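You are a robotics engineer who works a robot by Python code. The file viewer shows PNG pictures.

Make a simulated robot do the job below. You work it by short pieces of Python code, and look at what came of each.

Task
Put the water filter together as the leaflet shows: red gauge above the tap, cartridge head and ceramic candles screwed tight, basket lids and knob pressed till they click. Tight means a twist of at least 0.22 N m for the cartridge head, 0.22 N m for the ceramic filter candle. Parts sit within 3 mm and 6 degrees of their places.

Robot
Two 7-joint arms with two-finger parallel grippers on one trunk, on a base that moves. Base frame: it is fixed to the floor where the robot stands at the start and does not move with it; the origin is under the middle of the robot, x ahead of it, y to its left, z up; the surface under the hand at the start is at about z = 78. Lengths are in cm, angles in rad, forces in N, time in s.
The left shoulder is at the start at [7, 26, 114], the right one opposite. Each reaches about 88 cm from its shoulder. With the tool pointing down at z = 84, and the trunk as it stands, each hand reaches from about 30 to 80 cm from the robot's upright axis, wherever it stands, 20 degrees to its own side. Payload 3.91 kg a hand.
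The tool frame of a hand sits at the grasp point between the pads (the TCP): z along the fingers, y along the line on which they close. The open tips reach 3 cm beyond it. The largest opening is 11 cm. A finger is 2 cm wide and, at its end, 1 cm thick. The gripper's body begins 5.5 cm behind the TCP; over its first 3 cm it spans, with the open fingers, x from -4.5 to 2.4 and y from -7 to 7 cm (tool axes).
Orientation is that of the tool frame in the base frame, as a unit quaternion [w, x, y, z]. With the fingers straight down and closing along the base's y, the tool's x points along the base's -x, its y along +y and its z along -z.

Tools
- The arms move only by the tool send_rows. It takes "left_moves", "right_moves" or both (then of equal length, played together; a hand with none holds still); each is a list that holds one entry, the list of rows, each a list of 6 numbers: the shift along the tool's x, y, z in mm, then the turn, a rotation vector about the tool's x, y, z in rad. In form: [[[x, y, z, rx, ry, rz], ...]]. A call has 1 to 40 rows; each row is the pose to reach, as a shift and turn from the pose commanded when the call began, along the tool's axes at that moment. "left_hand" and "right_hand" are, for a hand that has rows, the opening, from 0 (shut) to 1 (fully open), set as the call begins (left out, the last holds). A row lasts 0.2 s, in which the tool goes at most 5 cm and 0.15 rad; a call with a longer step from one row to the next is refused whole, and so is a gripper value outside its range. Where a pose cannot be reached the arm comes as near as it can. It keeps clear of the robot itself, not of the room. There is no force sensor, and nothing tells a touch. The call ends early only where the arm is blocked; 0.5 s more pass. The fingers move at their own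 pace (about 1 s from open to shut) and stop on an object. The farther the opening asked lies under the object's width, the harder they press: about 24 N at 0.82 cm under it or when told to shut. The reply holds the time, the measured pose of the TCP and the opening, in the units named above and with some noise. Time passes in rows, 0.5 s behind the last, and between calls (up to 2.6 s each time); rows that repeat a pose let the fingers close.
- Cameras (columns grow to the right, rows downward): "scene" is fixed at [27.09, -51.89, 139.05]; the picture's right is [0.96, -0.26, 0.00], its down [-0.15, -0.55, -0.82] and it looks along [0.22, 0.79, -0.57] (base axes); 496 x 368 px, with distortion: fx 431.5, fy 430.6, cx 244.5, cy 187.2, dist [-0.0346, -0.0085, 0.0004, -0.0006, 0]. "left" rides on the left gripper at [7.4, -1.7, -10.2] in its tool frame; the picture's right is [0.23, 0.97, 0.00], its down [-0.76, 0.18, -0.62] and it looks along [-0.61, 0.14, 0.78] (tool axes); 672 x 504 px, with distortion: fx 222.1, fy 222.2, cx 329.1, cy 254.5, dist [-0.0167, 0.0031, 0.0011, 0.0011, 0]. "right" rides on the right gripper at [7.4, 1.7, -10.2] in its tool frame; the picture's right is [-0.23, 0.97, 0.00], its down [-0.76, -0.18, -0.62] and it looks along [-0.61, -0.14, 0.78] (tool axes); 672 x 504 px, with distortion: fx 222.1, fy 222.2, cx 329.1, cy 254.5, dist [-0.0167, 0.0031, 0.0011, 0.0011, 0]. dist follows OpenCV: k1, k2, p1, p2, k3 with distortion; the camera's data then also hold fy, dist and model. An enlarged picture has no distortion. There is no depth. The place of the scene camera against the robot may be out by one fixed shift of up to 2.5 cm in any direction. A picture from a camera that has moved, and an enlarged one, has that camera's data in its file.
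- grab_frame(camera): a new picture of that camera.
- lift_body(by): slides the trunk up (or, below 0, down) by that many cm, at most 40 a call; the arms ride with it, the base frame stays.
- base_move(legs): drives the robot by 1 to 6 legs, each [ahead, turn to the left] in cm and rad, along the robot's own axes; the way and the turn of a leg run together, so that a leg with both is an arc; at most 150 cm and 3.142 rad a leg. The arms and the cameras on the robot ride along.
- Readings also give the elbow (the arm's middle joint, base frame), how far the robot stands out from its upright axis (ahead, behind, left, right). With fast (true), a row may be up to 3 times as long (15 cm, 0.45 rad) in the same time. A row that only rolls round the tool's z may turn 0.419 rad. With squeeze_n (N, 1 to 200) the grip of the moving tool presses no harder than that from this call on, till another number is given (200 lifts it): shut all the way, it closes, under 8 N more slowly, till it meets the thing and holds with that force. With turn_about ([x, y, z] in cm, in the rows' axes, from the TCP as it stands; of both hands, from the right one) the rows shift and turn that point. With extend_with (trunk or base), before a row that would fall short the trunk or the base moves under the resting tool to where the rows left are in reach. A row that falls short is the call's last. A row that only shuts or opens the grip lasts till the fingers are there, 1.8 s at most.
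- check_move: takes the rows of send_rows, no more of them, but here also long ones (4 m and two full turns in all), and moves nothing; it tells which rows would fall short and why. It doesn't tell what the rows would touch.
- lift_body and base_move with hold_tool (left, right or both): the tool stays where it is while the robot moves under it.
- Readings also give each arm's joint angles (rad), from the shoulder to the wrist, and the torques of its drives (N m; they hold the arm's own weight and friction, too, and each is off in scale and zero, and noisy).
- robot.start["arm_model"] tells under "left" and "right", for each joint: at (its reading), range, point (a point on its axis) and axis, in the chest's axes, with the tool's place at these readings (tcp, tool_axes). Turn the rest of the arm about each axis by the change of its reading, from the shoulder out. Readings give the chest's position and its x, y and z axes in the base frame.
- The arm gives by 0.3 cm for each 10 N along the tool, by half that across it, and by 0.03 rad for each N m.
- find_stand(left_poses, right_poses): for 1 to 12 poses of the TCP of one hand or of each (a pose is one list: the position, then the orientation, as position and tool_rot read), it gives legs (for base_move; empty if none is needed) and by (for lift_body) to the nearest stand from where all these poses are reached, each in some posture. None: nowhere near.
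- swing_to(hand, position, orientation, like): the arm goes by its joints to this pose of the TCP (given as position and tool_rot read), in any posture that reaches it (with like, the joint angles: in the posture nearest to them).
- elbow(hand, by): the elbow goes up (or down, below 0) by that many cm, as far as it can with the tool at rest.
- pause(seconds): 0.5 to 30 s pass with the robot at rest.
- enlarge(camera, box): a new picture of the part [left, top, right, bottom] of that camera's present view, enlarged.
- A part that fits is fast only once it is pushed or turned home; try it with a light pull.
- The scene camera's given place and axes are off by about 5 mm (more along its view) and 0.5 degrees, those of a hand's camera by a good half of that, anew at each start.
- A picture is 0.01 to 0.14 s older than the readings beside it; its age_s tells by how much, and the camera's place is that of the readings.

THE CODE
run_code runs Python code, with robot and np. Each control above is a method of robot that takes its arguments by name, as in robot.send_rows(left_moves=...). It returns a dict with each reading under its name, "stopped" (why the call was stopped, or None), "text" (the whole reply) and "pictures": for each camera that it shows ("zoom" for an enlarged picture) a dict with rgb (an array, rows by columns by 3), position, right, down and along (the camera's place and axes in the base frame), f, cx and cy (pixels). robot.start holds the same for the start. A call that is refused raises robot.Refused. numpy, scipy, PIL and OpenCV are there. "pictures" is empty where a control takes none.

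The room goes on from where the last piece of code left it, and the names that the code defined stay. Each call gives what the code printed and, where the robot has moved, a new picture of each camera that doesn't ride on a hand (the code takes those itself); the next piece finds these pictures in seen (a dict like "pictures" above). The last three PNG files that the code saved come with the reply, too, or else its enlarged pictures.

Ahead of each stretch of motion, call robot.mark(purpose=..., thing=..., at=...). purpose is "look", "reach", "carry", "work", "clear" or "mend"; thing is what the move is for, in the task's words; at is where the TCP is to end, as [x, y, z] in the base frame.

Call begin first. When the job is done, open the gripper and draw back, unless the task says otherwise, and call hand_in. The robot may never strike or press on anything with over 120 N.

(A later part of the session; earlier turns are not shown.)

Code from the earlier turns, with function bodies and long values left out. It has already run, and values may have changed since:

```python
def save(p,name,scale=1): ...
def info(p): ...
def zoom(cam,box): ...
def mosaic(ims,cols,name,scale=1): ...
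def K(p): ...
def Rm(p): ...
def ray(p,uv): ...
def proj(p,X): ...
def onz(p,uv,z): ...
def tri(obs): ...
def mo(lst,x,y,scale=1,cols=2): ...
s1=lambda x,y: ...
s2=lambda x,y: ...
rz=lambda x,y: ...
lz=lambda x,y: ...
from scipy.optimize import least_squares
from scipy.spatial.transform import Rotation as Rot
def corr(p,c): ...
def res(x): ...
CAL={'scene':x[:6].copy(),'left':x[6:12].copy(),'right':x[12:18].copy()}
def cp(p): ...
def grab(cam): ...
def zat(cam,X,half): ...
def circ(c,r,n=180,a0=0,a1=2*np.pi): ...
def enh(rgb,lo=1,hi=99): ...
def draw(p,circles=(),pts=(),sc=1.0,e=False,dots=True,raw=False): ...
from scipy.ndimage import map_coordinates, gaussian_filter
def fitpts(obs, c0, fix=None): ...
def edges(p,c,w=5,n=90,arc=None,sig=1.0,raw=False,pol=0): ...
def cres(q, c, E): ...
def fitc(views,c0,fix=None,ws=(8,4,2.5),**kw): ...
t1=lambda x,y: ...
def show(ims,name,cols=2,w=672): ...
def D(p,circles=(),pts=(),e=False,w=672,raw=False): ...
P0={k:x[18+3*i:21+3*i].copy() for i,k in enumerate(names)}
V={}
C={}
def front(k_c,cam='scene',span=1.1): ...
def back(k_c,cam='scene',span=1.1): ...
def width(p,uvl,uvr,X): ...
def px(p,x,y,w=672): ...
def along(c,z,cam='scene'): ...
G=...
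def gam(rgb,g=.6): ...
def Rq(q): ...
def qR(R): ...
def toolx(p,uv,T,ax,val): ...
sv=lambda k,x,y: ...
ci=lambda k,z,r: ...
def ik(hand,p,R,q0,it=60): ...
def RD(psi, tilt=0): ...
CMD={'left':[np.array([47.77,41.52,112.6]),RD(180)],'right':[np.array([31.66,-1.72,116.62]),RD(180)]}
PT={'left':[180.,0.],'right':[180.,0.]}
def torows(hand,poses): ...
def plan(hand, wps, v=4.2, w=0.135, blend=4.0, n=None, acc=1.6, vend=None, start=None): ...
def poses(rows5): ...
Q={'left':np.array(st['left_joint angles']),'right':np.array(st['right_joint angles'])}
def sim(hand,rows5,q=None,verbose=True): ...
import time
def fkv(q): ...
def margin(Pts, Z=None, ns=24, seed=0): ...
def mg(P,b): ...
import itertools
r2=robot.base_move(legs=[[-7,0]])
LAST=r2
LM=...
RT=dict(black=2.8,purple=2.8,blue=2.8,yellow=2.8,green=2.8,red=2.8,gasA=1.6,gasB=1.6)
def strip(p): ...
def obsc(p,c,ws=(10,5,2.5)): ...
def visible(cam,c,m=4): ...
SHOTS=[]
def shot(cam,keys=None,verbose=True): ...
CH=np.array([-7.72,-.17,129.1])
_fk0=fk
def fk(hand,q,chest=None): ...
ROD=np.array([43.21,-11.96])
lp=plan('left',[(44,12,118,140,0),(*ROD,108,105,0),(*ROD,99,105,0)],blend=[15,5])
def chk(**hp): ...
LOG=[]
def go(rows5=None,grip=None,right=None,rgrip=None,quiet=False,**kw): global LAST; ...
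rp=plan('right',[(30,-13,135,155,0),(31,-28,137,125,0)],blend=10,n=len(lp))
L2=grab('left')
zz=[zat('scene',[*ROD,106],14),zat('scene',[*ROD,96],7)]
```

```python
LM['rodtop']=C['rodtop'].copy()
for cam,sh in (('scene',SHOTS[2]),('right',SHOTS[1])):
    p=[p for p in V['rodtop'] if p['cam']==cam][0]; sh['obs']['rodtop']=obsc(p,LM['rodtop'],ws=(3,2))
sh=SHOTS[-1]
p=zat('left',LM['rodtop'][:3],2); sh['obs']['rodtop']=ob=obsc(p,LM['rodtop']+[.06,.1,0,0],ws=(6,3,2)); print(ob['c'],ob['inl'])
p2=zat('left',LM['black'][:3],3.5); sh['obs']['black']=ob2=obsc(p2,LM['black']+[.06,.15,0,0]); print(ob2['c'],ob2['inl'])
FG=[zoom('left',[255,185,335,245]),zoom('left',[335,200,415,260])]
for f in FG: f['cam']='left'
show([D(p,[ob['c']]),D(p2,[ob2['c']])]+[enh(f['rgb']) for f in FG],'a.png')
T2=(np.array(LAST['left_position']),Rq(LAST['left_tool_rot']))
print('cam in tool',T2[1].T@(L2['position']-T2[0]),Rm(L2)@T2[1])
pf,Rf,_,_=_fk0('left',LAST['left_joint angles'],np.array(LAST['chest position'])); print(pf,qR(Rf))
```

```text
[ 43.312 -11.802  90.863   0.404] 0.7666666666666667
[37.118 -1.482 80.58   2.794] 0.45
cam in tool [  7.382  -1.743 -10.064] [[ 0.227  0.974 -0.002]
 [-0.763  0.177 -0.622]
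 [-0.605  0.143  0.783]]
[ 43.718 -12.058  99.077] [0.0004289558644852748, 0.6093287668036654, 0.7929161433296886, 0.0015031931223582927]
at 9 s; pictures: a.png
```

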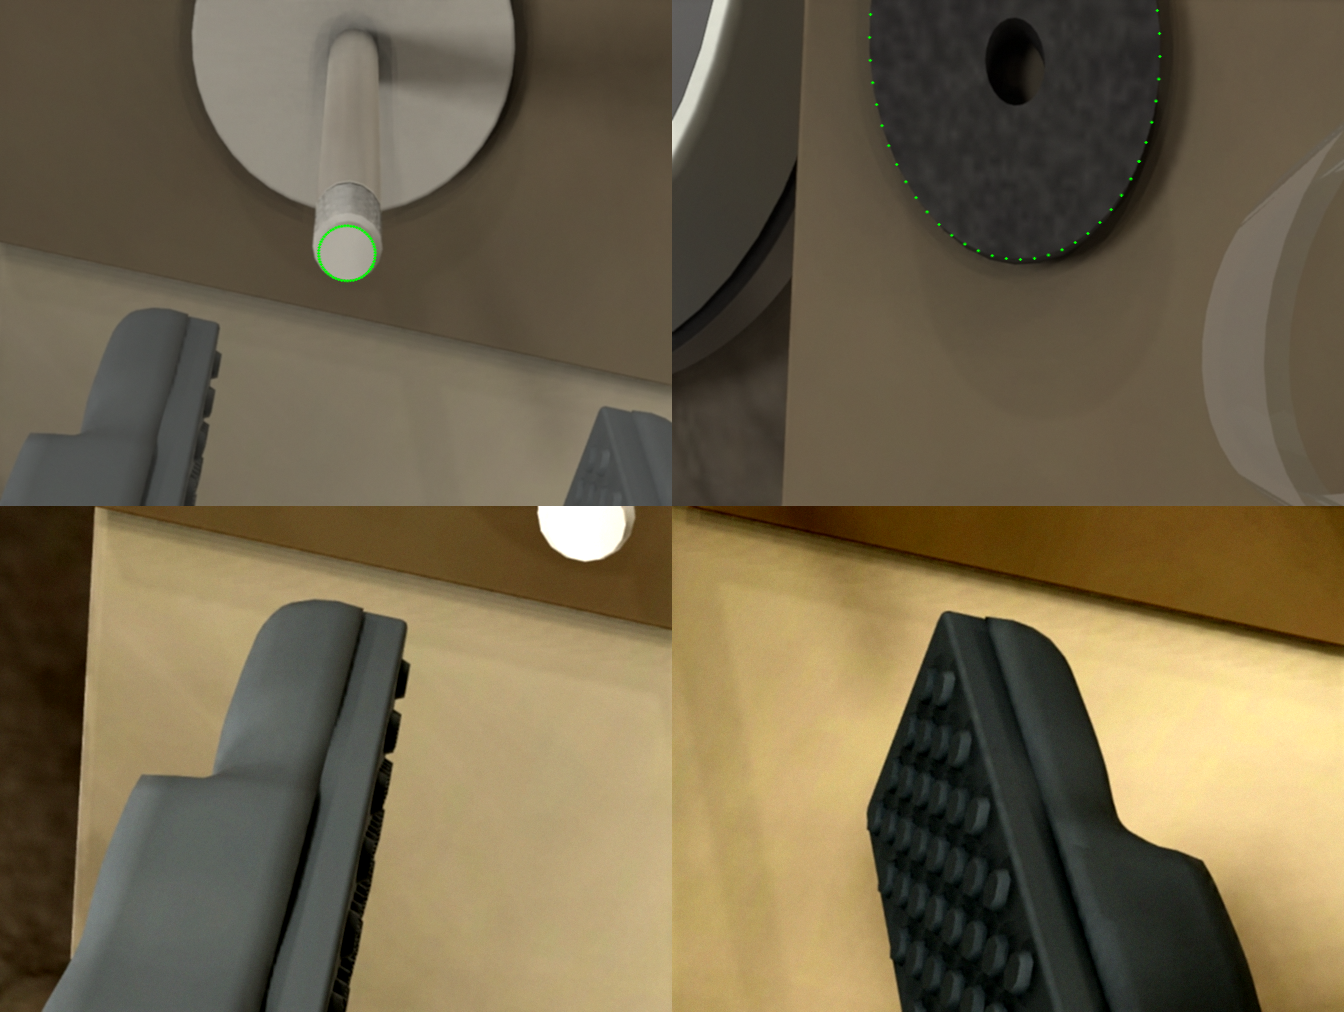

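```python
SHOTS[-1]['obs']['black']=ob2
MT=np.array([7.4,-1.69,-10.22]); _u,_s,_v=np.linalg.svd(np.array([[.228,.9737,0],[-.762,.178,-.6225],[-.606,.142,.7826]])); MR=_u@_v
def toolcam(p):
    q=dict(p); q['position']=MT.copy(); q['right'],q['down'],q['along']=MR; return q
FOBS=[(strip(G[2]),(490,72),1,-1,11.03),(strip(G[2]),(490,186),-1,-1,11.03),(strip(G[3]),(151,101),1,1,11.03),(strip(G[3]),(101,192),-1,1,11.03),
      (strip(FG[0]),(407,115),1,-1,4.04),(strip(FG[1]),(272,106),1,1,4.04),(strip(FG[1]),(196,306),-1,1,4.04)]
def ortho(p):
    u,s,v=np.linalg.svd(Rm(p)); return u@v
def pin(pos,R,p,X):
    c=(np.atleast_2d(X)-pos)@R.T; return c[:,:2]/c[:,2:], np.linalg.norm(c,axis=1)
def BA(verbose=True):
    global CAL,LM,FP
    ks=list(LM); n=len(ks); ns=len(SHOTS); data=[]
    for sh in SHOTS:
        o=sh['obs']; kk=[k for k in o if k in LM]
        if not kk: data.append(None); continue
        p=o[kk[0]]['p']
        data.append((sh['cam'],np.array(p['position']),ortho(p),[ks.index(k) for k in kk],
           np.array([(o[k]['uv']-[o[k]['p']['cx'],o[k]['p']['cy']])/o[k]['p']['f'] for k in kk]),np.array([o[k]['ang'] for k in kk])))
    fo=np.array([((np.array(u)-[p['cx'],p['cy']])/p['f']) for p,u,_,_,_ in FOBS]); fs=np.array([f[2:] for f in FOBS])
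    def cc(cam,pos,R,c): return pos+(c[:3]@R if cam!='scene' else c[:3]), Rot.from_rotvec(c[3:]).as_matrix()@R
    def res(x):
        Cc={'scene':x[:6],'left':x[6:12],'right':x[12:18]}; fp=x[18:21]; L=x[21:21+4*n].reshape(n,4); N=x[21+4*n:].reshape(ns,6)
        r=[x[:3]/2.0,x[3:6]/0.007,x[6:9]/0.2,x[9:12]/0.004,x[12:15]/0.2,x[15:18]/0.004,(fp-[.97,.08,3.0])/[.05,.1,.04]]
        for d,nz in zip(data,N):
            if d is None: r.append(nz); continue
            cam,pos,R,idx,uv,ang=d
            sg=np.array([.08]*3+[.002]*3) if cam!='scene' else np.full(6,1e-4)
            r.append(nz/sg)
            pp,RR=cc(cam,pos,R,Cc[cam]+nz); u,dist=pin(pp,RR,None,L[idx,:3])
            r+=[((u-uv)/(0.0002+0.01/dist[:,None])).ravel(),(L[idx,3]-ang*dist)/0.012]
        pp,RR=cc('left',MT,MR,Cc['left']); u,_=pin(pp,RR,None,np.c_[fs[:,0]*fp[0],fs[:,1]*(fs[:,2]/2+fp[1]),np.full(len(fs),fp[2])]); r.append(((u-fo)/.0015).ravel())
        dz=[L[ks.index(k),2]+(0.9 if k[:3]=='gas' else 0) for k in RT if k in ks]
        if dz: r.append((np.array(dz)-np.mean(dz))/.01)
        r.append(np.array([(L[ks.index(k),3]-RT[k])/.01 for k in RT if k in ks]))
        r.append(((L-L0_)/3).ravel())
        return np.concatenate(r)
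    L0_=np.array([LM[k] for k in ks])
    x0=np.r_[CAL['scene'],CAL['left'],CAL['right'],.97,.08,3,L0_.ravel(),np.zeros(6*ns)]
    s=least_squares(res,x0,loss='soft_l1',x_scale='jac',max_nfev=25);x=s.x
    CAL={'scene':x[:6].copy(),'left':x[6:12].copy(),'right':x[12:18].copy()};FP=x[18:21]
    for i,k in enumerate(ks): LM[k]=x[21+4*i:25+4*i].copy()
    if verbose:
        print(x[:18].reshape(3,6),FP,'rms',np.sqrt(np.mean(s.fun**2)),np.abs(s.fun).max()); print(x[21+4*n:].reshape(ns,6))
        for k in ks: print(k,LM[k])
CAL0={k:v.copy() for k,v in CAL.items()}; LM0={k:v.copy() for k,v in LM.items()}
t0=time.time();BA();print(time.time()-t0)
def tcp_cam(p):
    R=ortho(p).T@MR; return np.array(p['position'])-R@MT,R
print(tcp_cam(L2)[0],qR(tcp_cam(L2)[1]))
```

```text
[[ 0.862 -1.297 -1.069  0.015 -0.001 -0.002]
 [-0.269  0.118  0.234  0.001 -0.001  0.002]
 [ 0.058 -0.04  -0.014 -0.001 -0.001 -0.003]] [0.955 0.118 2.991] rms 0.40837452878210695 3.3084418970077687
[[-0.011 -0.053  0.034 -0.001  0.001 -0.001]
 [ 0.037  0.014 -0.01   0.001  0.    -0.   ]
 [ 0.    -0.    -0.     0.    -0.    -0.   ]
 [ 0.033 -0.046 -0.145 -0.001 -0.002  0.   ]
 [-0.028 -0.02   0.017 -0.001  0.001 -0.   ]
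 [ 0.06   0.026 -0.043  0.002 -0.    -0.001]]
black [37.14  -1.713 80.589  2.797]
purple [35.371  5.383 80.594  2.801]
blue [35.614 12.831 80.593  2.802]
yellow [31.803 18.86  80.595  2.802]
green [54.436 10.667 80.59   2.799]
red [51.909 38.827 80.592  2.799]
gasA [40.123 18.79  79.691  1.601]
gasB [57.346 39.872 79.692  1.6  ]
foot [ 43.313 -12.006  80.265   3.306]
headfl [30.288 27.489 79.794  3.307]
ringC [30.529 41.968 81.915  3.795]
ringN [24.658 40.333 81.914  2.2  ]
ringF [36.41  43.604 81.912  2.198]
candA [37.049 30.508 88.123  1.201]
candB [61.92  12.493 88.084  1.199]
lid [60.77  -2.133 80.211  9.405]
rodtop [ 43.311 -12.016  90.866   0.408]
1.8508045673370361
[ 43.785 -11.846  99.067] [9.549888585094138e-06, 0.6074985290041875, 0.7943180870708068, 0.0020769493788363076]
at 9 s; pictures: none, as the robot has not moved
```

```python
def rigid(A,B):
    a,b=A.mean(0),B.mean(0);u,s,v=np.linalg.svd((B-b).T@(A-a));R=u@np.diag([1,1,np.linalg.det(u@v)])@v
    sc=np.sqrt(((B-b)**2).sum()/((A-a)**2).sum());return lambda X:sc*R@(np.array(X)-a)+b
tf=rigid(np.array([LM0[k][:3] for k in LM]),np.array([LM[k][:3] for k in LM]))
for k in C: C[k][:3]=tf(C[k][:3])
for k in P0: P0[k]=tf(P0[k])
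for k in LM: C[k]=LM[k].copy()
ZT=79.09
TC=(LM['ringC'][:2]*2+LM['ringN'][:2]+LM['ringF'][:2])/4; print(TC,{k:C[k] for k in ['tealA','tealB','basA','basB','knob','sleeve','lrim0','urim0','ufloor']})
def resync(p=None,R=None):
    CMD['left']=[np.array(p,float),R]
CMD['left']=[np.array([43.77,-11.87,99.09]),Rot.from_rotvec([0.001,-0.001,.003]).as_matrix()@RD(105)]
CMD['right'][0]+=np.array([.55,.04,.08])
def hold(n=1): return np.array([np.r_[CMD['left'][0],PT['left']]]*n)
ROD=LM['rodtop'][:2].copy()
go(plan('left',[(*ROD,94,105,0),(*ROD,89.8,105,0)],blend=2))
go(hold(),grip=0)
L3=grab('left');print(tcp_cam(L3)[0]);grab('scene')
show([L3['rgb'],D(zat('scene',[*ROD,86],9),[LM['foot']])],'a.png')
```

```text
[30.531 41.968] {'tealA': array([42.34 , 11.932, 80.133,  2.028]), 'tealB': array([38.61 , 24.534, 80.148,  2.037]), 'basA': array([42.878,  5.87 , 82.474,  1.722]), 'basB': array([46.713, 37.756, 82.512,  1.731]), 'knob': array([49.113,  8.563, 81.562,  1.732]), 'sleeve': array([45.706, -1.822, 88.123,  3.302]), 'lrim0': array([30.555, 42.003, 94.876,  9.076]), 'urim0': array([52.047, 23.407, 91.338,  9.065]), 'ufloor': array([52.022, 23.391, 80.279,  9.063])}
left t 10.4 cmd [ 43.31 -12.02  89.8  105.     0.  ] err [0.07 0.19 0.01] [ 0.    -0.003 -0.005] gap 4.04 q [ 1.41 -0.41 -1.87  0.82 -1.3   0.05  1.51] tq [21.23, -2.88, 5.59, -0.33, 0.01, -0.12, 0.11] chestz 128.86
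left t 11.1 cmd [ 43.31 -12.02  89.8  105.     0.  ] err [ 0.08  0.18 -0.02] [ 0.    -0.003 -0.004] gap 0.91 q [ 1.41 -0.41 -1.87  0.82 -1.3   0.05  1.51] tq [22.3, -3.18, 6.02, -0.49, -0.09, 0.04, 0.03] chestz 128.84
[ 43.447 -11.86   89.856]
at 11 s; pictures: scene, a.png
```

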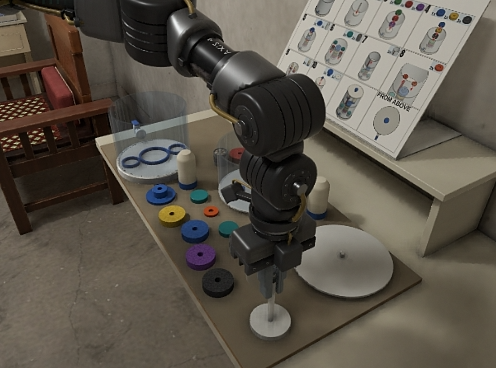

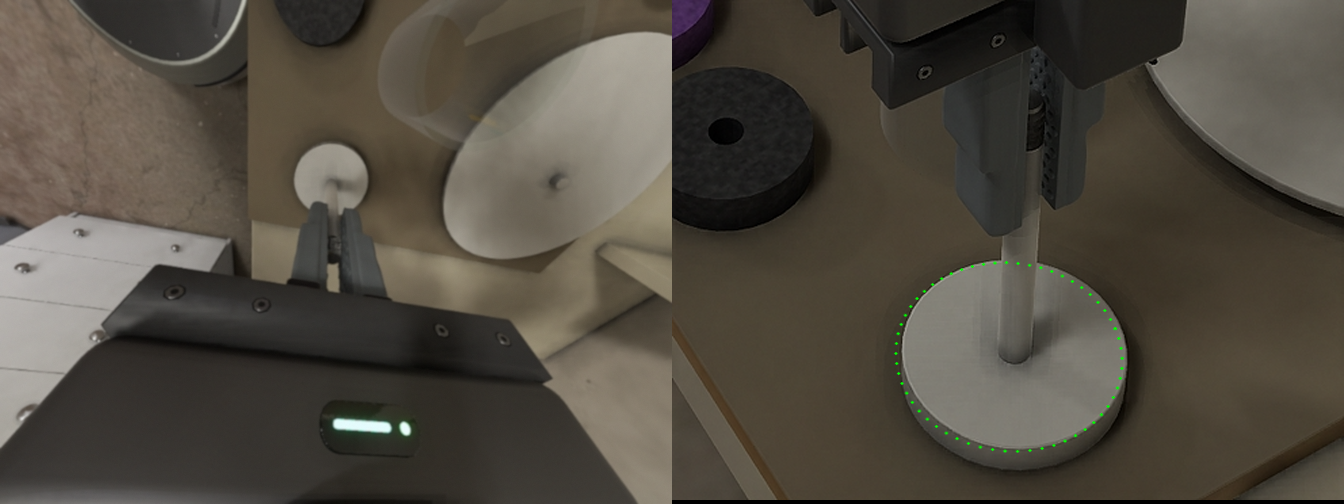

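```python
CMD['left'][0]+=np.array([.06,.10,0])
robot.mark(purpose='carry',thing='cartridge rod',at=[*TC,91.8])
pp=plan('left',[(*ROD,104,105,0),(*(TC+[3,-14]),109,105,0),(*TC,109,105,0),(*TC,94.2,105,0)],blend=[9,6,4],vend=1.0)
sim('left',pp)
if chk(left=pp):
    go(pp)
    L4=grab('left');print(tcp_cam(L4)[0]);grab('scene')
    a=zat('left',[*TC,82],9);b=zat('scene',[*TC,83],8)
    cs=[LM['ringC'],LM['ringN'],LM['ringF'],[*TC,84.7,3.3]]
    show([L4['rgb'],D(a,cs),D(b,cs)],'a.png')
```

```text
left 23 q [ 1.714  1.138 -2.121  2.126 -1.178 -0.164  1.2  ] elbow [ 17.584  59.07  130.122] err 0.0106
every row is in reach
left t 16.0 cmd [ 30.53  41.97  94.2  105.     0.  ] err [ 0.13 -0.1  -0.34] [ 0.    -0.003 -0.004] gap 0.9 q [ 1.74  1.13 -2.18  2.14 -1.14 -0.18  1.21] tq [14.52, -2.13, 7.49, 0.99, -0.01, -0.09, 0.01] chestz 129.15
[30.648 41.954 93.817]
at 16 s; pictures: scene, a.png
```

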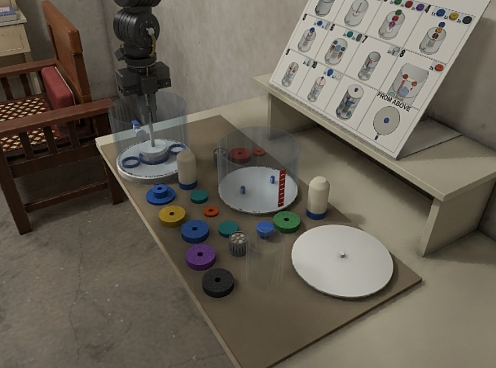

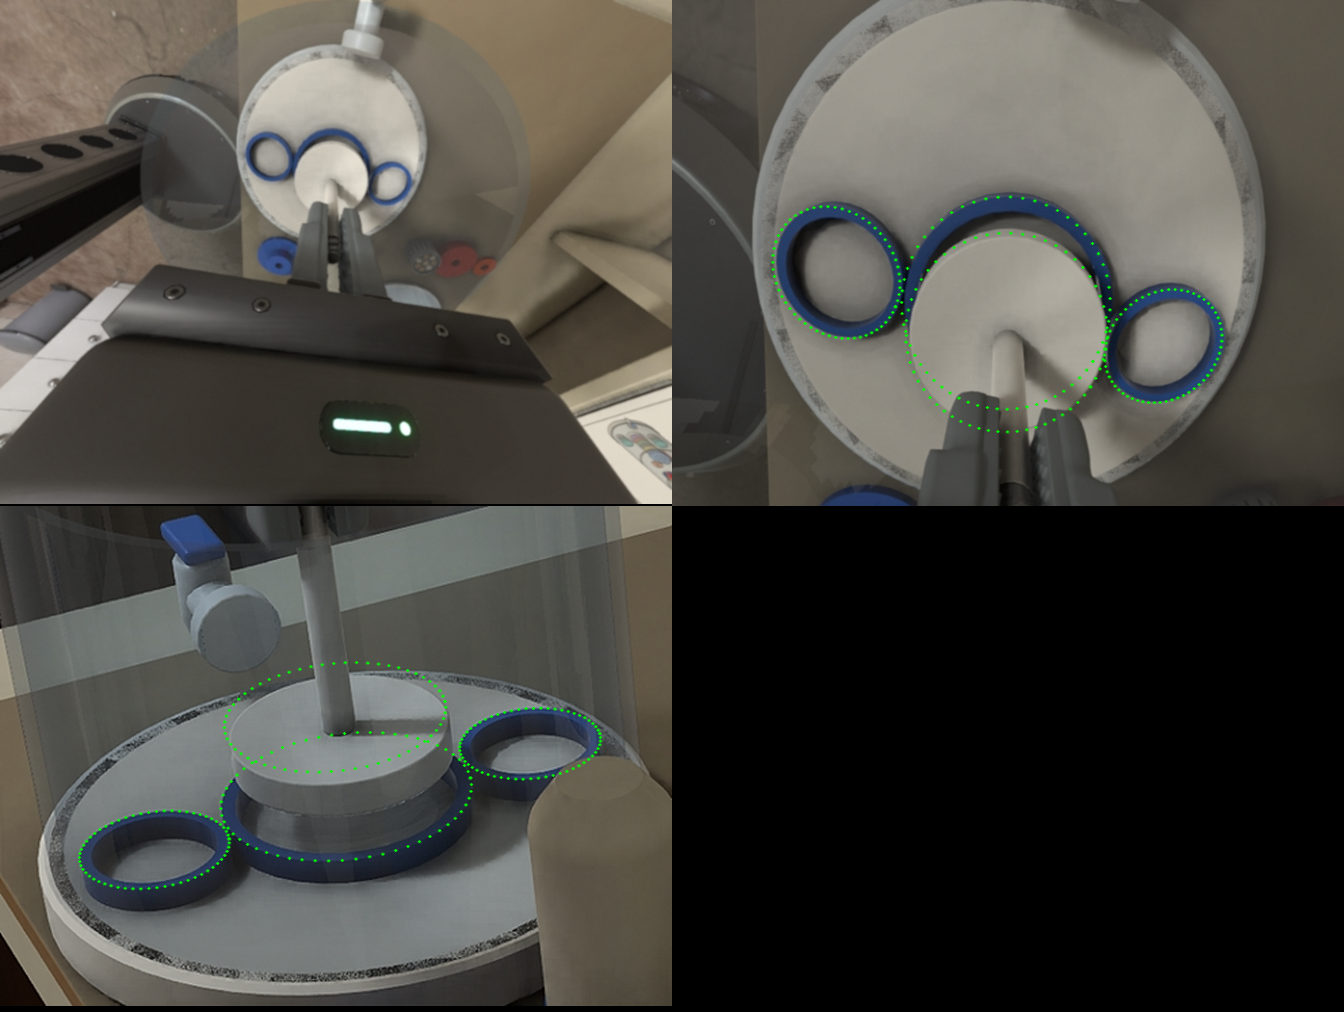

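```python
NZ={}
def key(p): return (p['cam'],)+tuple(np.round(p['position'],2))+tuple(np.round(p['along'],4))
def cp(p): return corr(p,CAL[p['cam']]+NZ.get(key(p),0))
def locate(circles,verbose=True,ws=(10,4,2.5),half=1.35):
    # circles: list of known horizontal circles; refines the present left camera pose on their edges
    b=grab('left'); NZ.pop(key(b),None); pics=[]
    for c in circles:
        try: pics.append((zat('left',c[:3],c[3]*half),np.array(c,float)))
        except Exception as ex: pass
    nz=np.zeros(6)
    for w in ws:
        Es=[(p,c,edges(p,c,w,n=70)) for p,c in pics]; Es=[e for e in Es if len(e[2])>5]
        def r(v): return np.concatenate([v/np.array([.1]*3+[.002]*3)*.5]+[cres(corr(p,CAL['left']+v),c,E)*.35 for p,c,E in Es])
        s=least_squares(r,nz,loss='cauchy',f_scale=.35,x_scale=[.1]*3+[.002]*3); nz=s.x; NZ[key(b)]=nz
    inl=[int(100*np.sum(np.abs(cres(cp(p),c,E))<.8)/70) for p,c,E in Es]
    g=corr(b,nz); p,R=tcp_cam(g)
    if verbose: print('located nz',nz,'inl',inl,'tcp',p,'tcp-cmd',p-CMD['left'][0],'rot err',Rot.from_matrix(R@CMD['left'][1].T).as_rotvec())
    return p,R,pics
RINGS=[LM['ringC'],LM['ringN'],LM['ringF']]
ringsI=[np.r_[LM['ringN'][:3],1.86],np.r_[LM['ringF'][:3],1.86]]
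pT,RT_,pics=locate(RINGS+ringsI)
a=zat('left',[*TC,84.3],4.3); b=zat('scene',[*TC,84],4)
c,e=fitc([a,b],[*(TC+[.1,0]),84.28,3.3],ws=(8,4,2));print(c,e,c[:2]-TC)
for v in (a,b): print(fitc([v],c,fix=[2],ws=(3,2)))
cb,e=fitc([b],[*c[:2],c[2]-1.15,3.3],fix=[0,1,3],arc=front(c),ws=(5,2));print(cb)
show([D(a,[c]+RINGS),D(b,[c,cb]+RINGS)],'a.png')
```

```text
located nz [-0.101 -0.005 -0.033  0.001  0.     0.001] inl [60, 97, 97, 94, 88] tcp [30.552 41.915 93.85 ] tcp-cmd [ 0.021 -0.053 -0.35 ] rot err [-0.    -0.001 -0.004]
[30.56  41.9   84.282  3.309] 0.2678445715152865 [ 0.028 -0.068]
(array([30.549, 41.888, 84.282,  3.31 ]), 0.3419521940063134)
(array([30.559, 41.894, 84.282,  3.293]), 0.2408938013719576)
[30.56  41.9   83.191  3.3  ]
at 16 s; pictures: a.png
```

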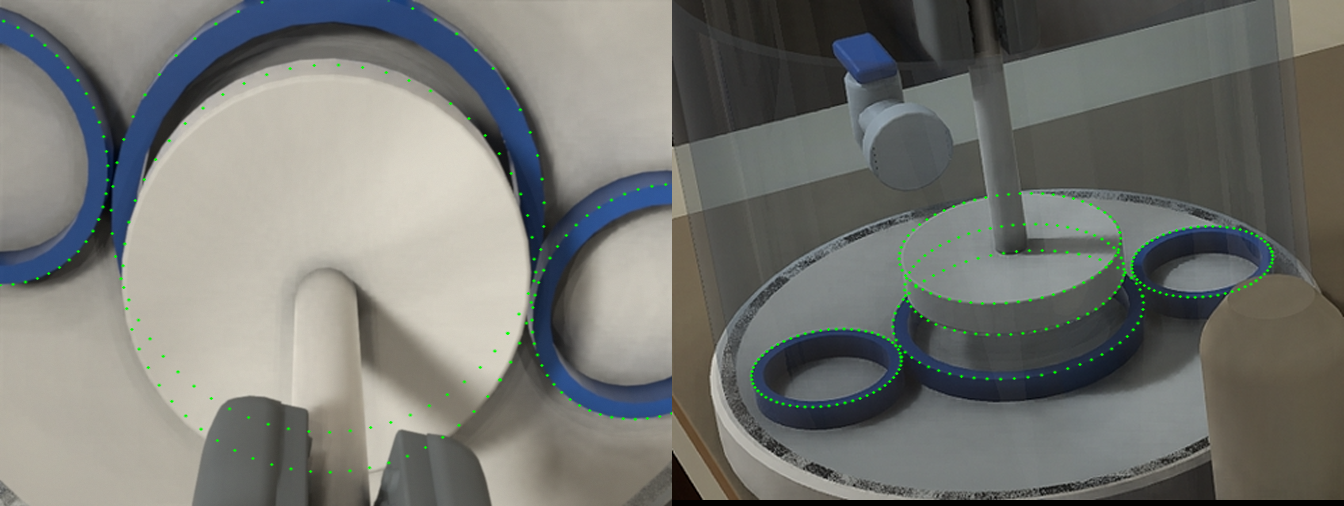

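```python
def cur(): return np.r_[CMD['left'][0],PT['left']]
def rel(*ds):
    c=cur(); return np.array([c+np.r_[d,np.zeros(5-len(d))] for d in ds])
d=TC-c[:2]
go(rel((*d,-.3),(*d,-.7),(*d,-1.1),(*d,-1.5),(*d,-1.85),(*d,-2.05)))
pT,RT_,pics=locate(RINGS+ringsI); grab('scene')
a=zat('left',[*TC,82.3],4.3); b=zat('scene',[*TC,82.3],4)
c,e=fitc([a,b],[*TC,82.31,3.3],ws=(6,4,2));print(c,e,c[:2]-TC)
show([D(a,[c]),D(b,[c])],'a.png')
```

```text
left t 17.4 cmd [ 30.5   42.04  92.15 105.     0.  ] err [ 0.14 -0.19  0.31] [-0.004 -0.005 -0.005] gap 0.9 q [ 1.66  1.13 -2.13  2.11 -1.13 -0.2   1.18] tq [8.43, -2.07, 3.94, 0.41, 0.11, -0.03, 0.05] chestz 129.05
located nz [-0.049 -0.011 -0.074  0.    -0.     0.001] inl [57, 100, 98, 95, 87] tcp [30.531 41.906 92.628] tcp-cmd [ 0.027 -0.131  0.478] rot err [-0.009 -0.005 -0.005]
[30.585 41.988 82.289  3.285] 0.5218453053185463 [0.054 0.02 ]
at 17 s; pictures: scene, a.png
```

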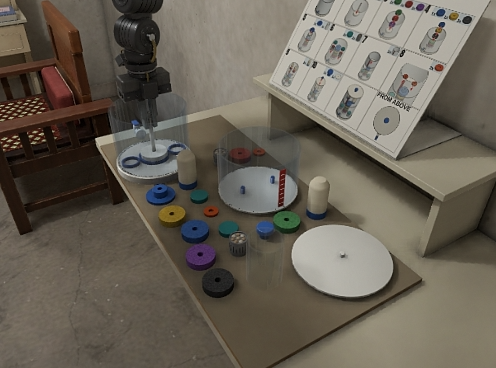

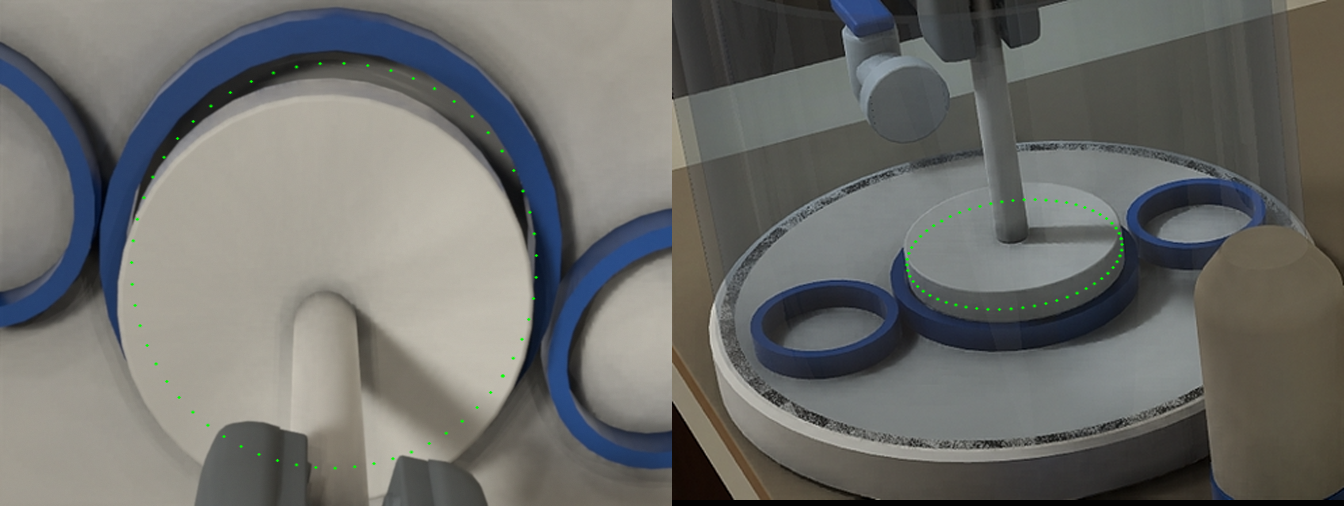

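```python
c,e=fitc([a,b],[*(TC+[0,-.15]),83.05,3.3],ws=(6,4,2));print(c,e,c[:2]-TC)
for v in (a,b): print(fitc([v],c,fix=[2],ws=(3,2)))
ri,e=fitc([a],[*TC,81.914,3.38],fix=[0,1,2],arc=(np.radians(50),np.radians(160)),ws=(4,2));print('ring inner',ri)
ro,e=fitc([a],[*TC,81.914,3.8],fix=[0,1,2],arc=(np.radians(50),np.radians(160)),ws=(4,2));print('ring outer',ro)
cb,e=fitc([a],[*c[:2],c[2]-1.15,3.3],fix=[2,3],arc=(np.radians(55),np.radians(155)),ws=(4,2));print('bottom',cb)
b2=zoom('scene',[130,140,180,177]);b2['cam']='scene'
show([D(a,[c,ri,cb]),D(b2,[c])],'a.png',w=750)
```

```text
[30.547 41.806 83.017  3.297] 0.24627956722523153 [ 0.015 -0.162]
(array([30.536, 41.803, 83.017,  3.307]), 0.37015890738471147)
(array([30.553, 41.804, 83.017,  3.284]), 0.24360639752354363)
ring inner [30.531 41.968 81.914  3.365]
ring outer [30.531 41.968 81.914  3.792]
bottom [30.547 41.792 81.867  3.3  ]
at 17 s; pictures: a.png
```

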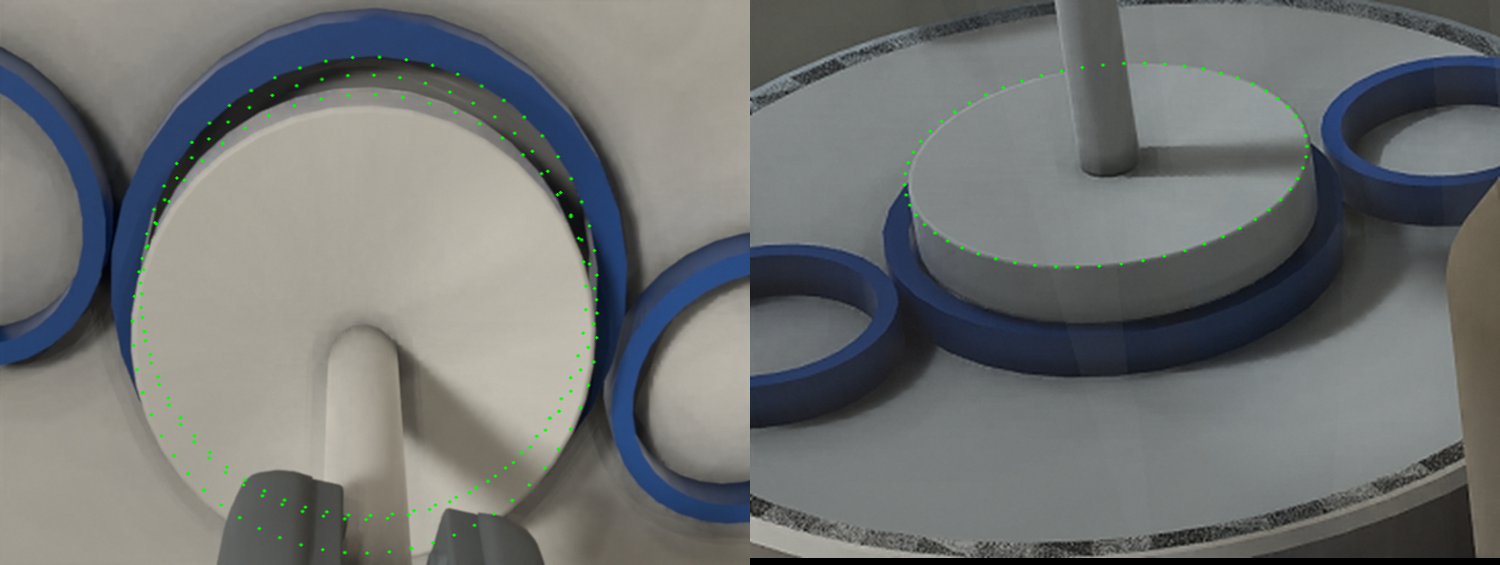

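```python
robot.mark(purpose='mend',thing='cartridge rod',at=[*TC,91.8])
go(rel((0,0,.5),(0,.03,.85),(0,.05,1.0)))
def footpos(z,zfix=False):
    a=zat('left',[*TC,z],4.3); b=zat('scene',[*TC,z],4)
    c,e=fitc([a,b],[*TC,z,3.3],ws=(10,4,2));print('foot',c,round(e,2),'off',c[:2]-TC); return c,a,b
pT,RT_,pics=locate(RINGS+ringsI); grab('scene'); c,a,b=footpos(pT[2]-9.6)
r=robot.pause(seconds=0.6); print(r['time'],r['left_position'],r['left_joint torques'])
pT,RT_,pics=locate(RINGS+ringsI); grab('scene'); c,a,b=footpos(pT[2]-9.6)
show([D(a,[c]),D(b,[c])],'a.png')
```

```text
left t 18.4 cmd [ 30.5   42.09  93.15 105.     0.  ] err [ 0.05 -0.02 -0.21] [-0.001 -0.002 -0.005] gap 0.9 q [ 1.68  1.14 -2.12  2.12 -1.15 -0.2   1.19] tq [14.6, -1.69, 7.47, 0.59, -0.1, 0.02, 0.07] chestz 129.16
located nz [-0.002  0.072 -0.066  0.001 -0.001  0.001] inl [51, 85, 95, 95, 81] tcp [30.517 42.068 92.986] tcp-cmd [ 0.014 -0.018 -0.164] rot err [-0.002 -0.002 -0.005]
foot [30.544 41.902 83.41   3.303] 0.37 off [ 0.013 -0.066]
19.0 [30.57, 42.08, 92.94] [14.1, -1.81, 7.44, 0.83, -0.03, -0.06, 0.07]
located nz [ 0.002  0.032 -0.083  0.003 -0.     0.001] inl [54, 95, 94, 94, 84] tcp [30.531 42.099 92.98 ] tcp-cmd [ 0.028  0.012 -0.17 ] rot err [-0.004 -0.002 -0.004]
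foot [30.563 41.923 83.424  3.3  ] 0.29 off [ 0.031 -0.045]
at 19 s; pictures: scene, a.png
```

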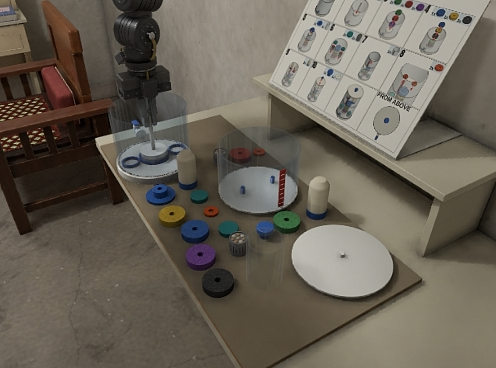

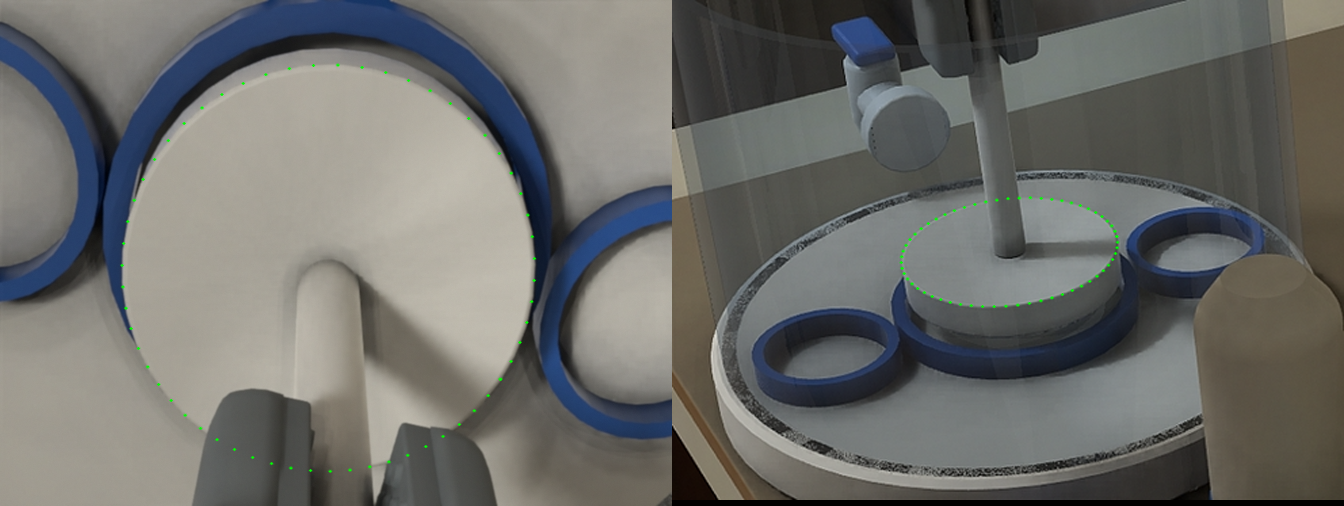

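```python
d=(-.025,.075)
go(rel((*d,0),(*d,-.15),(*d,-.3),(*d,-.45),(*d,-.6),(*d,-.75)))
pT,RT_,pics=locate(RINGS+ringsI); grab('scene'); c,a,b=footpos(pT[2]-9.57)
show([D(a,[c]),D(b,[c])],'a.png')
```

```text
left t 20.4 cmd [ 30.48  42.16  92.4  105.     0.  ] err [ 0.2  -0.09 -0.05] [-0.001 -0.002 -0.004] gap 0.9 q [ 1.66  1.13 -2.13  2.11 -1.13 -0.21  1.18] tq [13.91, -2.13, 7.22, 0.65, 0.03, -0.12, -0.01] chestz 129.16
located nz [-0.113 -0.001 -0.039  0.001  0.     0.001] inl [60, 98, 97, 94, 88] tcp [30.571 42.138 92.292] tcp-cmd [ 0.093 -0.023 -0.108] rot err [-0.003 -0.001 -0.004]
foot [30.589 41.983 82.784  3.299] 0.34 off [0.057 0.015]
at 20 s; pictures: scene, a.png
```

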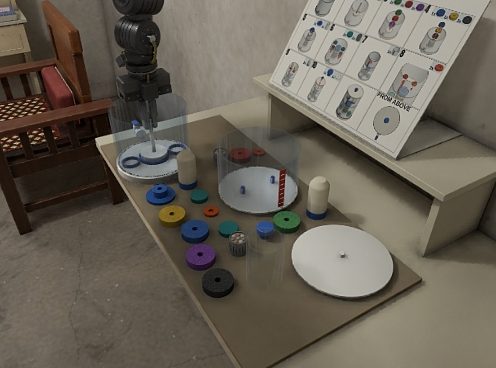

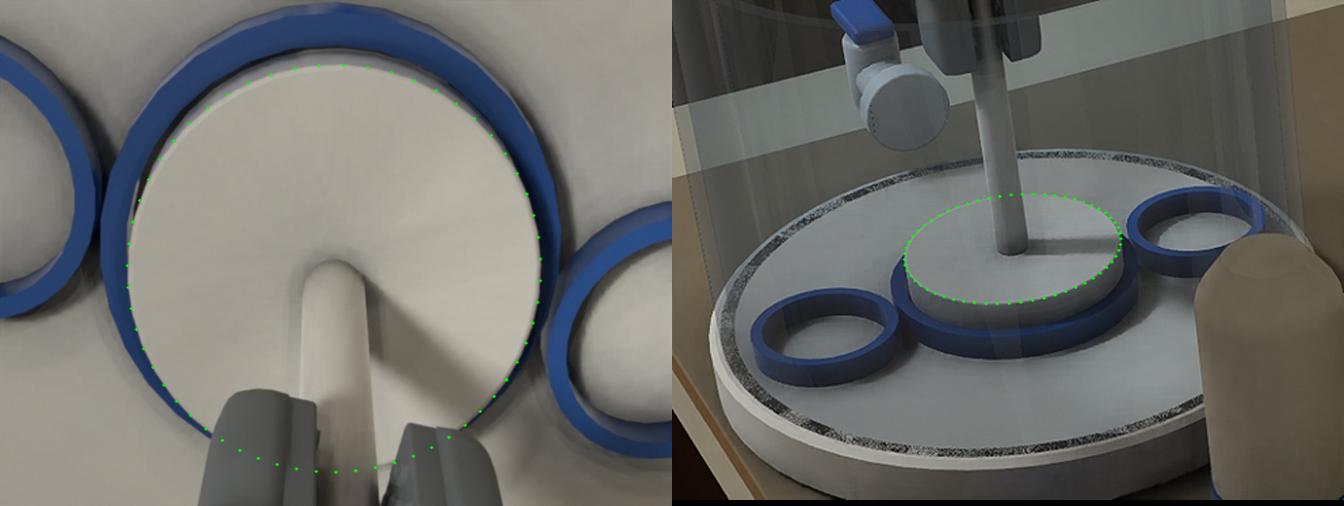

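```python
robot.mark(purpose='carry',thing='cartridge rod',at=[*TC,91.8])
go(rel((-.03,-.03,-.25),(-.05,-.08,-.45),(-.05,-.12,-.55)))
grab('scene'); b=zat('scene',[*TC,82.3],4); print(fitc([b],[*TC,82.3,3.3],fix=[1],ws=(6,3,2)))
robot.mark(purpose='clear',thing='cartridge rod',at=[*TC,101])
go(hold(),grip=7.4)
pT,RT_,pics=locate(RINGS+ringsI); grab('scene'); c,a,b=footpos(82.3)
a2=zat('left',[*TC,92.9],1.5); b2=zat('scene',[*TC,92.9],1.5)
ct,e=fitc([a2,b2],[*c[:2],92.89,.408],ws=(10,4,2));print('rod top',ct,e)
show([D(a,[c]),D(b,[c]),D(a2,[ct]),D(b2,[ct])],'a.png')
```

```text
left t 21.4 cmd [ 30.43  42.04  91.85 105.     0.  ] err [ 0.05  0.07 -0.04] [-0.001 -0.002 -0.005] gap 0.9 q [ 1.64  1.13 -2.13  2.1  -1.13 -0.22  1.17] tq [12.51, -1.69, 6.42, 0.59, 0.25, 0.09, 0.03] chestz 129.18
(array([30.56 , 41.968, 82.267,  3.296]), 0.23617490058130228)
left t 22.3 cmd [ 30.43  42.04  91.85 105.     0.  ] err [ 0.2   0.03 -0.22] [ 0.     0.    -0.005] gap 7.39 q [ 1.64  1.13 -2.13  2.1  -1.12 -0.22  1.17] tq [13.72, -1.58, 7.24, 0.68, -0.02, -0.06, 0.03] chestz 129.16
located nz [-0.39  -0.078 -0.078 -0.001 -0.015  0.003] inl [41, 17, 71, 20, 92] tcp [30.466 41.942 91.599] tcp-cmd [ 0.038 -0.1   -0.251] rot err [ 0.005 -0.009  0.007]
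foot [30.583 41.861 82.334  3.287] 0.38 off [ 0.052 -0.107]
rod top [30.48  41.852 92.934  0.39 ] 0.17540323436370514
at 22 s; pictures: scene, a.png
```

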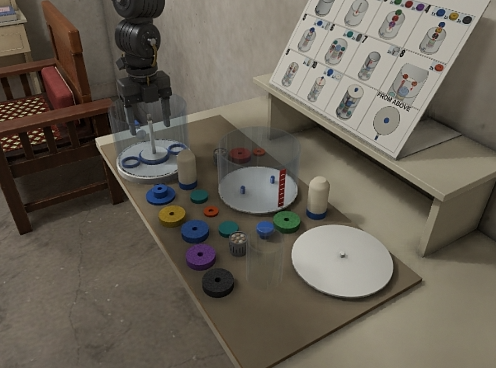

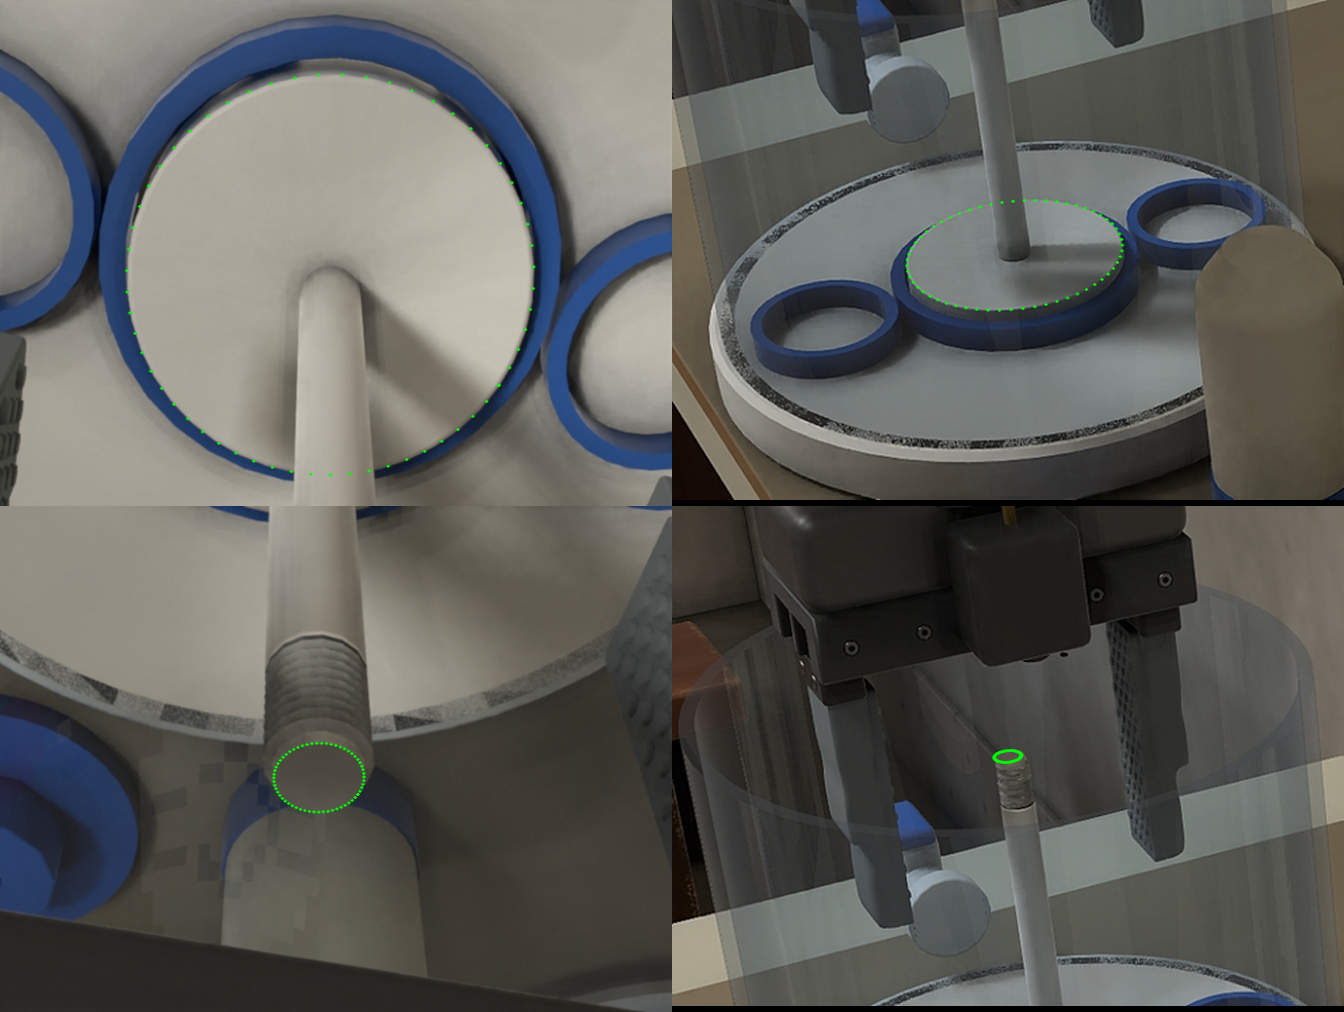

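```python
def gmag(p,sig=1.3):
    if '_m' not in p:
        g=gaussian_filter(np.sqrt(p['rgb'].astype(float)),(sig,sig,0)); gy,gx=np.gradient(g,axis=(0,1)); p['_m']=(gx,gy)
    return p['_m']
def strip(p): return {k:v for k,v in p.items() if k not in('rgb','_g','_sig','_m')}
def cscore(p,q,c,offs,n=72,arc=None,cap=.25):
    # edge support of circle c shifted by each of offs (M,3)
    a=np.linspace(0,2*np.pi,n,endpoint=False) if arc is None else np.linspace(*arc,n)
    P=np.c_[c[0]+c[3]*np.cos(a),c[1]+c[3]*np.sin(a),np.full(n,c[2])]; P2=np.c_[c[0]+c[3]*np.cos(a+.01),c[1]+c[3]*np.sin(a+.01),np.full(n,c[2])]
    t=proj(q,P2)-proj(q,P);t/=np.linalg.norm(t,axis=1,keepdims=True)
    X=(P[None]+offs[:,None]-q['position'])@Rm(q).T; u=X[...,0]/X[...,2]*q['f']+q['cx']; v=X[...,1]/X[...,2]*q['f']+q['cy']
    gx,gy=gmag(p);H,W=gx.shape[:2]; ok=(u>1)&(u<W-2)&(v>1)&(v<H-2); ui=np.clip(np.round(u),0,W-1).astype(int); vi=np.clip(np.round(v),0,H-1).astype(int)
    g=np.linalg.norm(gx[vi,ui]*t[None,:,1,None]-gy[vi,ui]*t[None,:,0,None],axis=-1)
    return (np.minimum(g,cap)*ok).mean(1)
def grid(r,step,rz=0,zstep=None):
    a=np.arange(-r,r+1e-6,step); z=np.arange(-rz,rz+1e-6,zstep or step) if rz else [0.]
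    return np.array(list(itertools.product(a,a,z)))
def locate(circles,verbose=True,ws=(4,2.5),half=1.35,r=.3):
    b=grab('left'); NZ.pop(key(b),None); pics=[]
    for c in circles:
        if (np.array(c[:3])-b['position'])@b['along']<3: continue
        try: pics.append((zat('left',c[:3],c[3]*half),np.array(c,float)))
        except Exception as ex: pass
    offs=grid(r,.025,.2,.1); S=sum(cscore(p,cp(p),c,offs) for p,c in pics); o=offs[S.argmax()]
    nz=np.r_[Rm(b)@(-o),0,0,0]; NZ[key(b)]=nz
    for w in ws:
        Es=[(p,c,edges(p,c,w,n=70)) for p,c in pics]; Es=[e for e in Es if len(e[2])>5]
        def rr(v):
            e=np.concatenate([cres(corr(p,CAL['left']+v),c,E) for p,c,E in Es])
            return np.r_[v/np.array([.1]*3+[.002]*3),np.sign(e)*np.sqrt(np.log1p((e/.7)**2))*.6]
        s=least_squares(rr,nz,x_scale=[.1]*3+[.002]*3); nz=s.x; NZ[key(b)]=nz
    inl=[int(100*np.sum(np.abs(cres(cp(p),c,E))<.8)/70) for p,c,E in Es]
    g=corr(b,nz); p,R=tcp_cam(g)
    if verbose: print('located nz',nz,'inl',inl,'tcp',p,'tcp-cmd',p-CMD['left'][0],'rot err',Rot.from_matrix(R@CMD['left'][1].T).as_rotvec())
    return p,R,pics
def findc(views,cs,r=.3,rz=.2,fix=None,ws=(4,2.5),arcs=None,step=.025):
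    # cs: circles of one rigid upright part; finds its shift
    cs=[np.array(c,float) for c in cs]; arcs=arcs or [None]*len(cs)
    offs=grid(r,step,rz,.05); S=sum(cscore(p,cp(p),c,offs,arc=a) for p in views for c,a in zip(cs,arcs)); o=offs[S.argmax()].copy()
    free=[i for i in range(3) if not(fix and i in fix)]
    for w in ws:
        Es=[(cp(p),c,edges(p,c+np.r_[o,0],w,n=70,arc=a)) for p in views for c,a in zip(cs,arcs)]; Es=[e for e in Es if len(e[2])>5]
        def rr(v):
            oo=o.copy();oo[free]=v; return np.concatenate([cres(q,c+np.r_[oo,0],E) for q,c,E in Es])
        s=least_squares(rr,o[free],loss='cauchy',f_scale=.7); o[free]=s.x
    return [c+np.r_[o,0] for c in cs],[int(100*np.sum(np.abs(cres(q,c+np.r_[o,0],E))<1)/70) for q,c,E in Es]
pT,RT_,pics=locate(RINGS+ringsI)
a=zat('left',[*TC,82.3],4.3); b=zat('scene',[*TC,82.3],4)
print('foot',findc([a,b],[[*TC,82.27,3.3]]),findc([b],[[*TC,82.27,3.3]],rz=0,fix=[2]))
a2=zat('left',[*TC,92.9],1.5); b2=zat('scene',[*TC,92.9],1.5)
(ct,),i=findc([a2,b2],[[*TC,92.87,.405]]);print('rod top',ct,i, findc([b2],[[*TC,92.87,.405]],rz=0,fix=[2]))
show([D(pics[1][0],RINGS+ringsI),D(pics[2][0],RINGS+ringsI),D(a2,[ct]),D(b2,[ct])],'a.png')
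```

```text
located nz [-0.098 -0.118 -0.216  0.001  0.    -0.   ] inl [81, 92, 97, 95, 88] tcp [30.506 42.08  91.692] tcp-cmd [ 0.078  0.038 -0.158] rot err [-0.    -0.001 -0.006]
foot ([array([30.57 , 41.905, 82.32 ,  3.3  ])], [94, 90]) ([array([30.559, 41.971, 82.27 ,  3.3  ])], [91])
rod top [30.59  41.909 92.903  0.405] [57, 74] ([array([30.581, 41.982, 92.87 ,  0.405])], [74])
at 22 s; pictures: a.png
```

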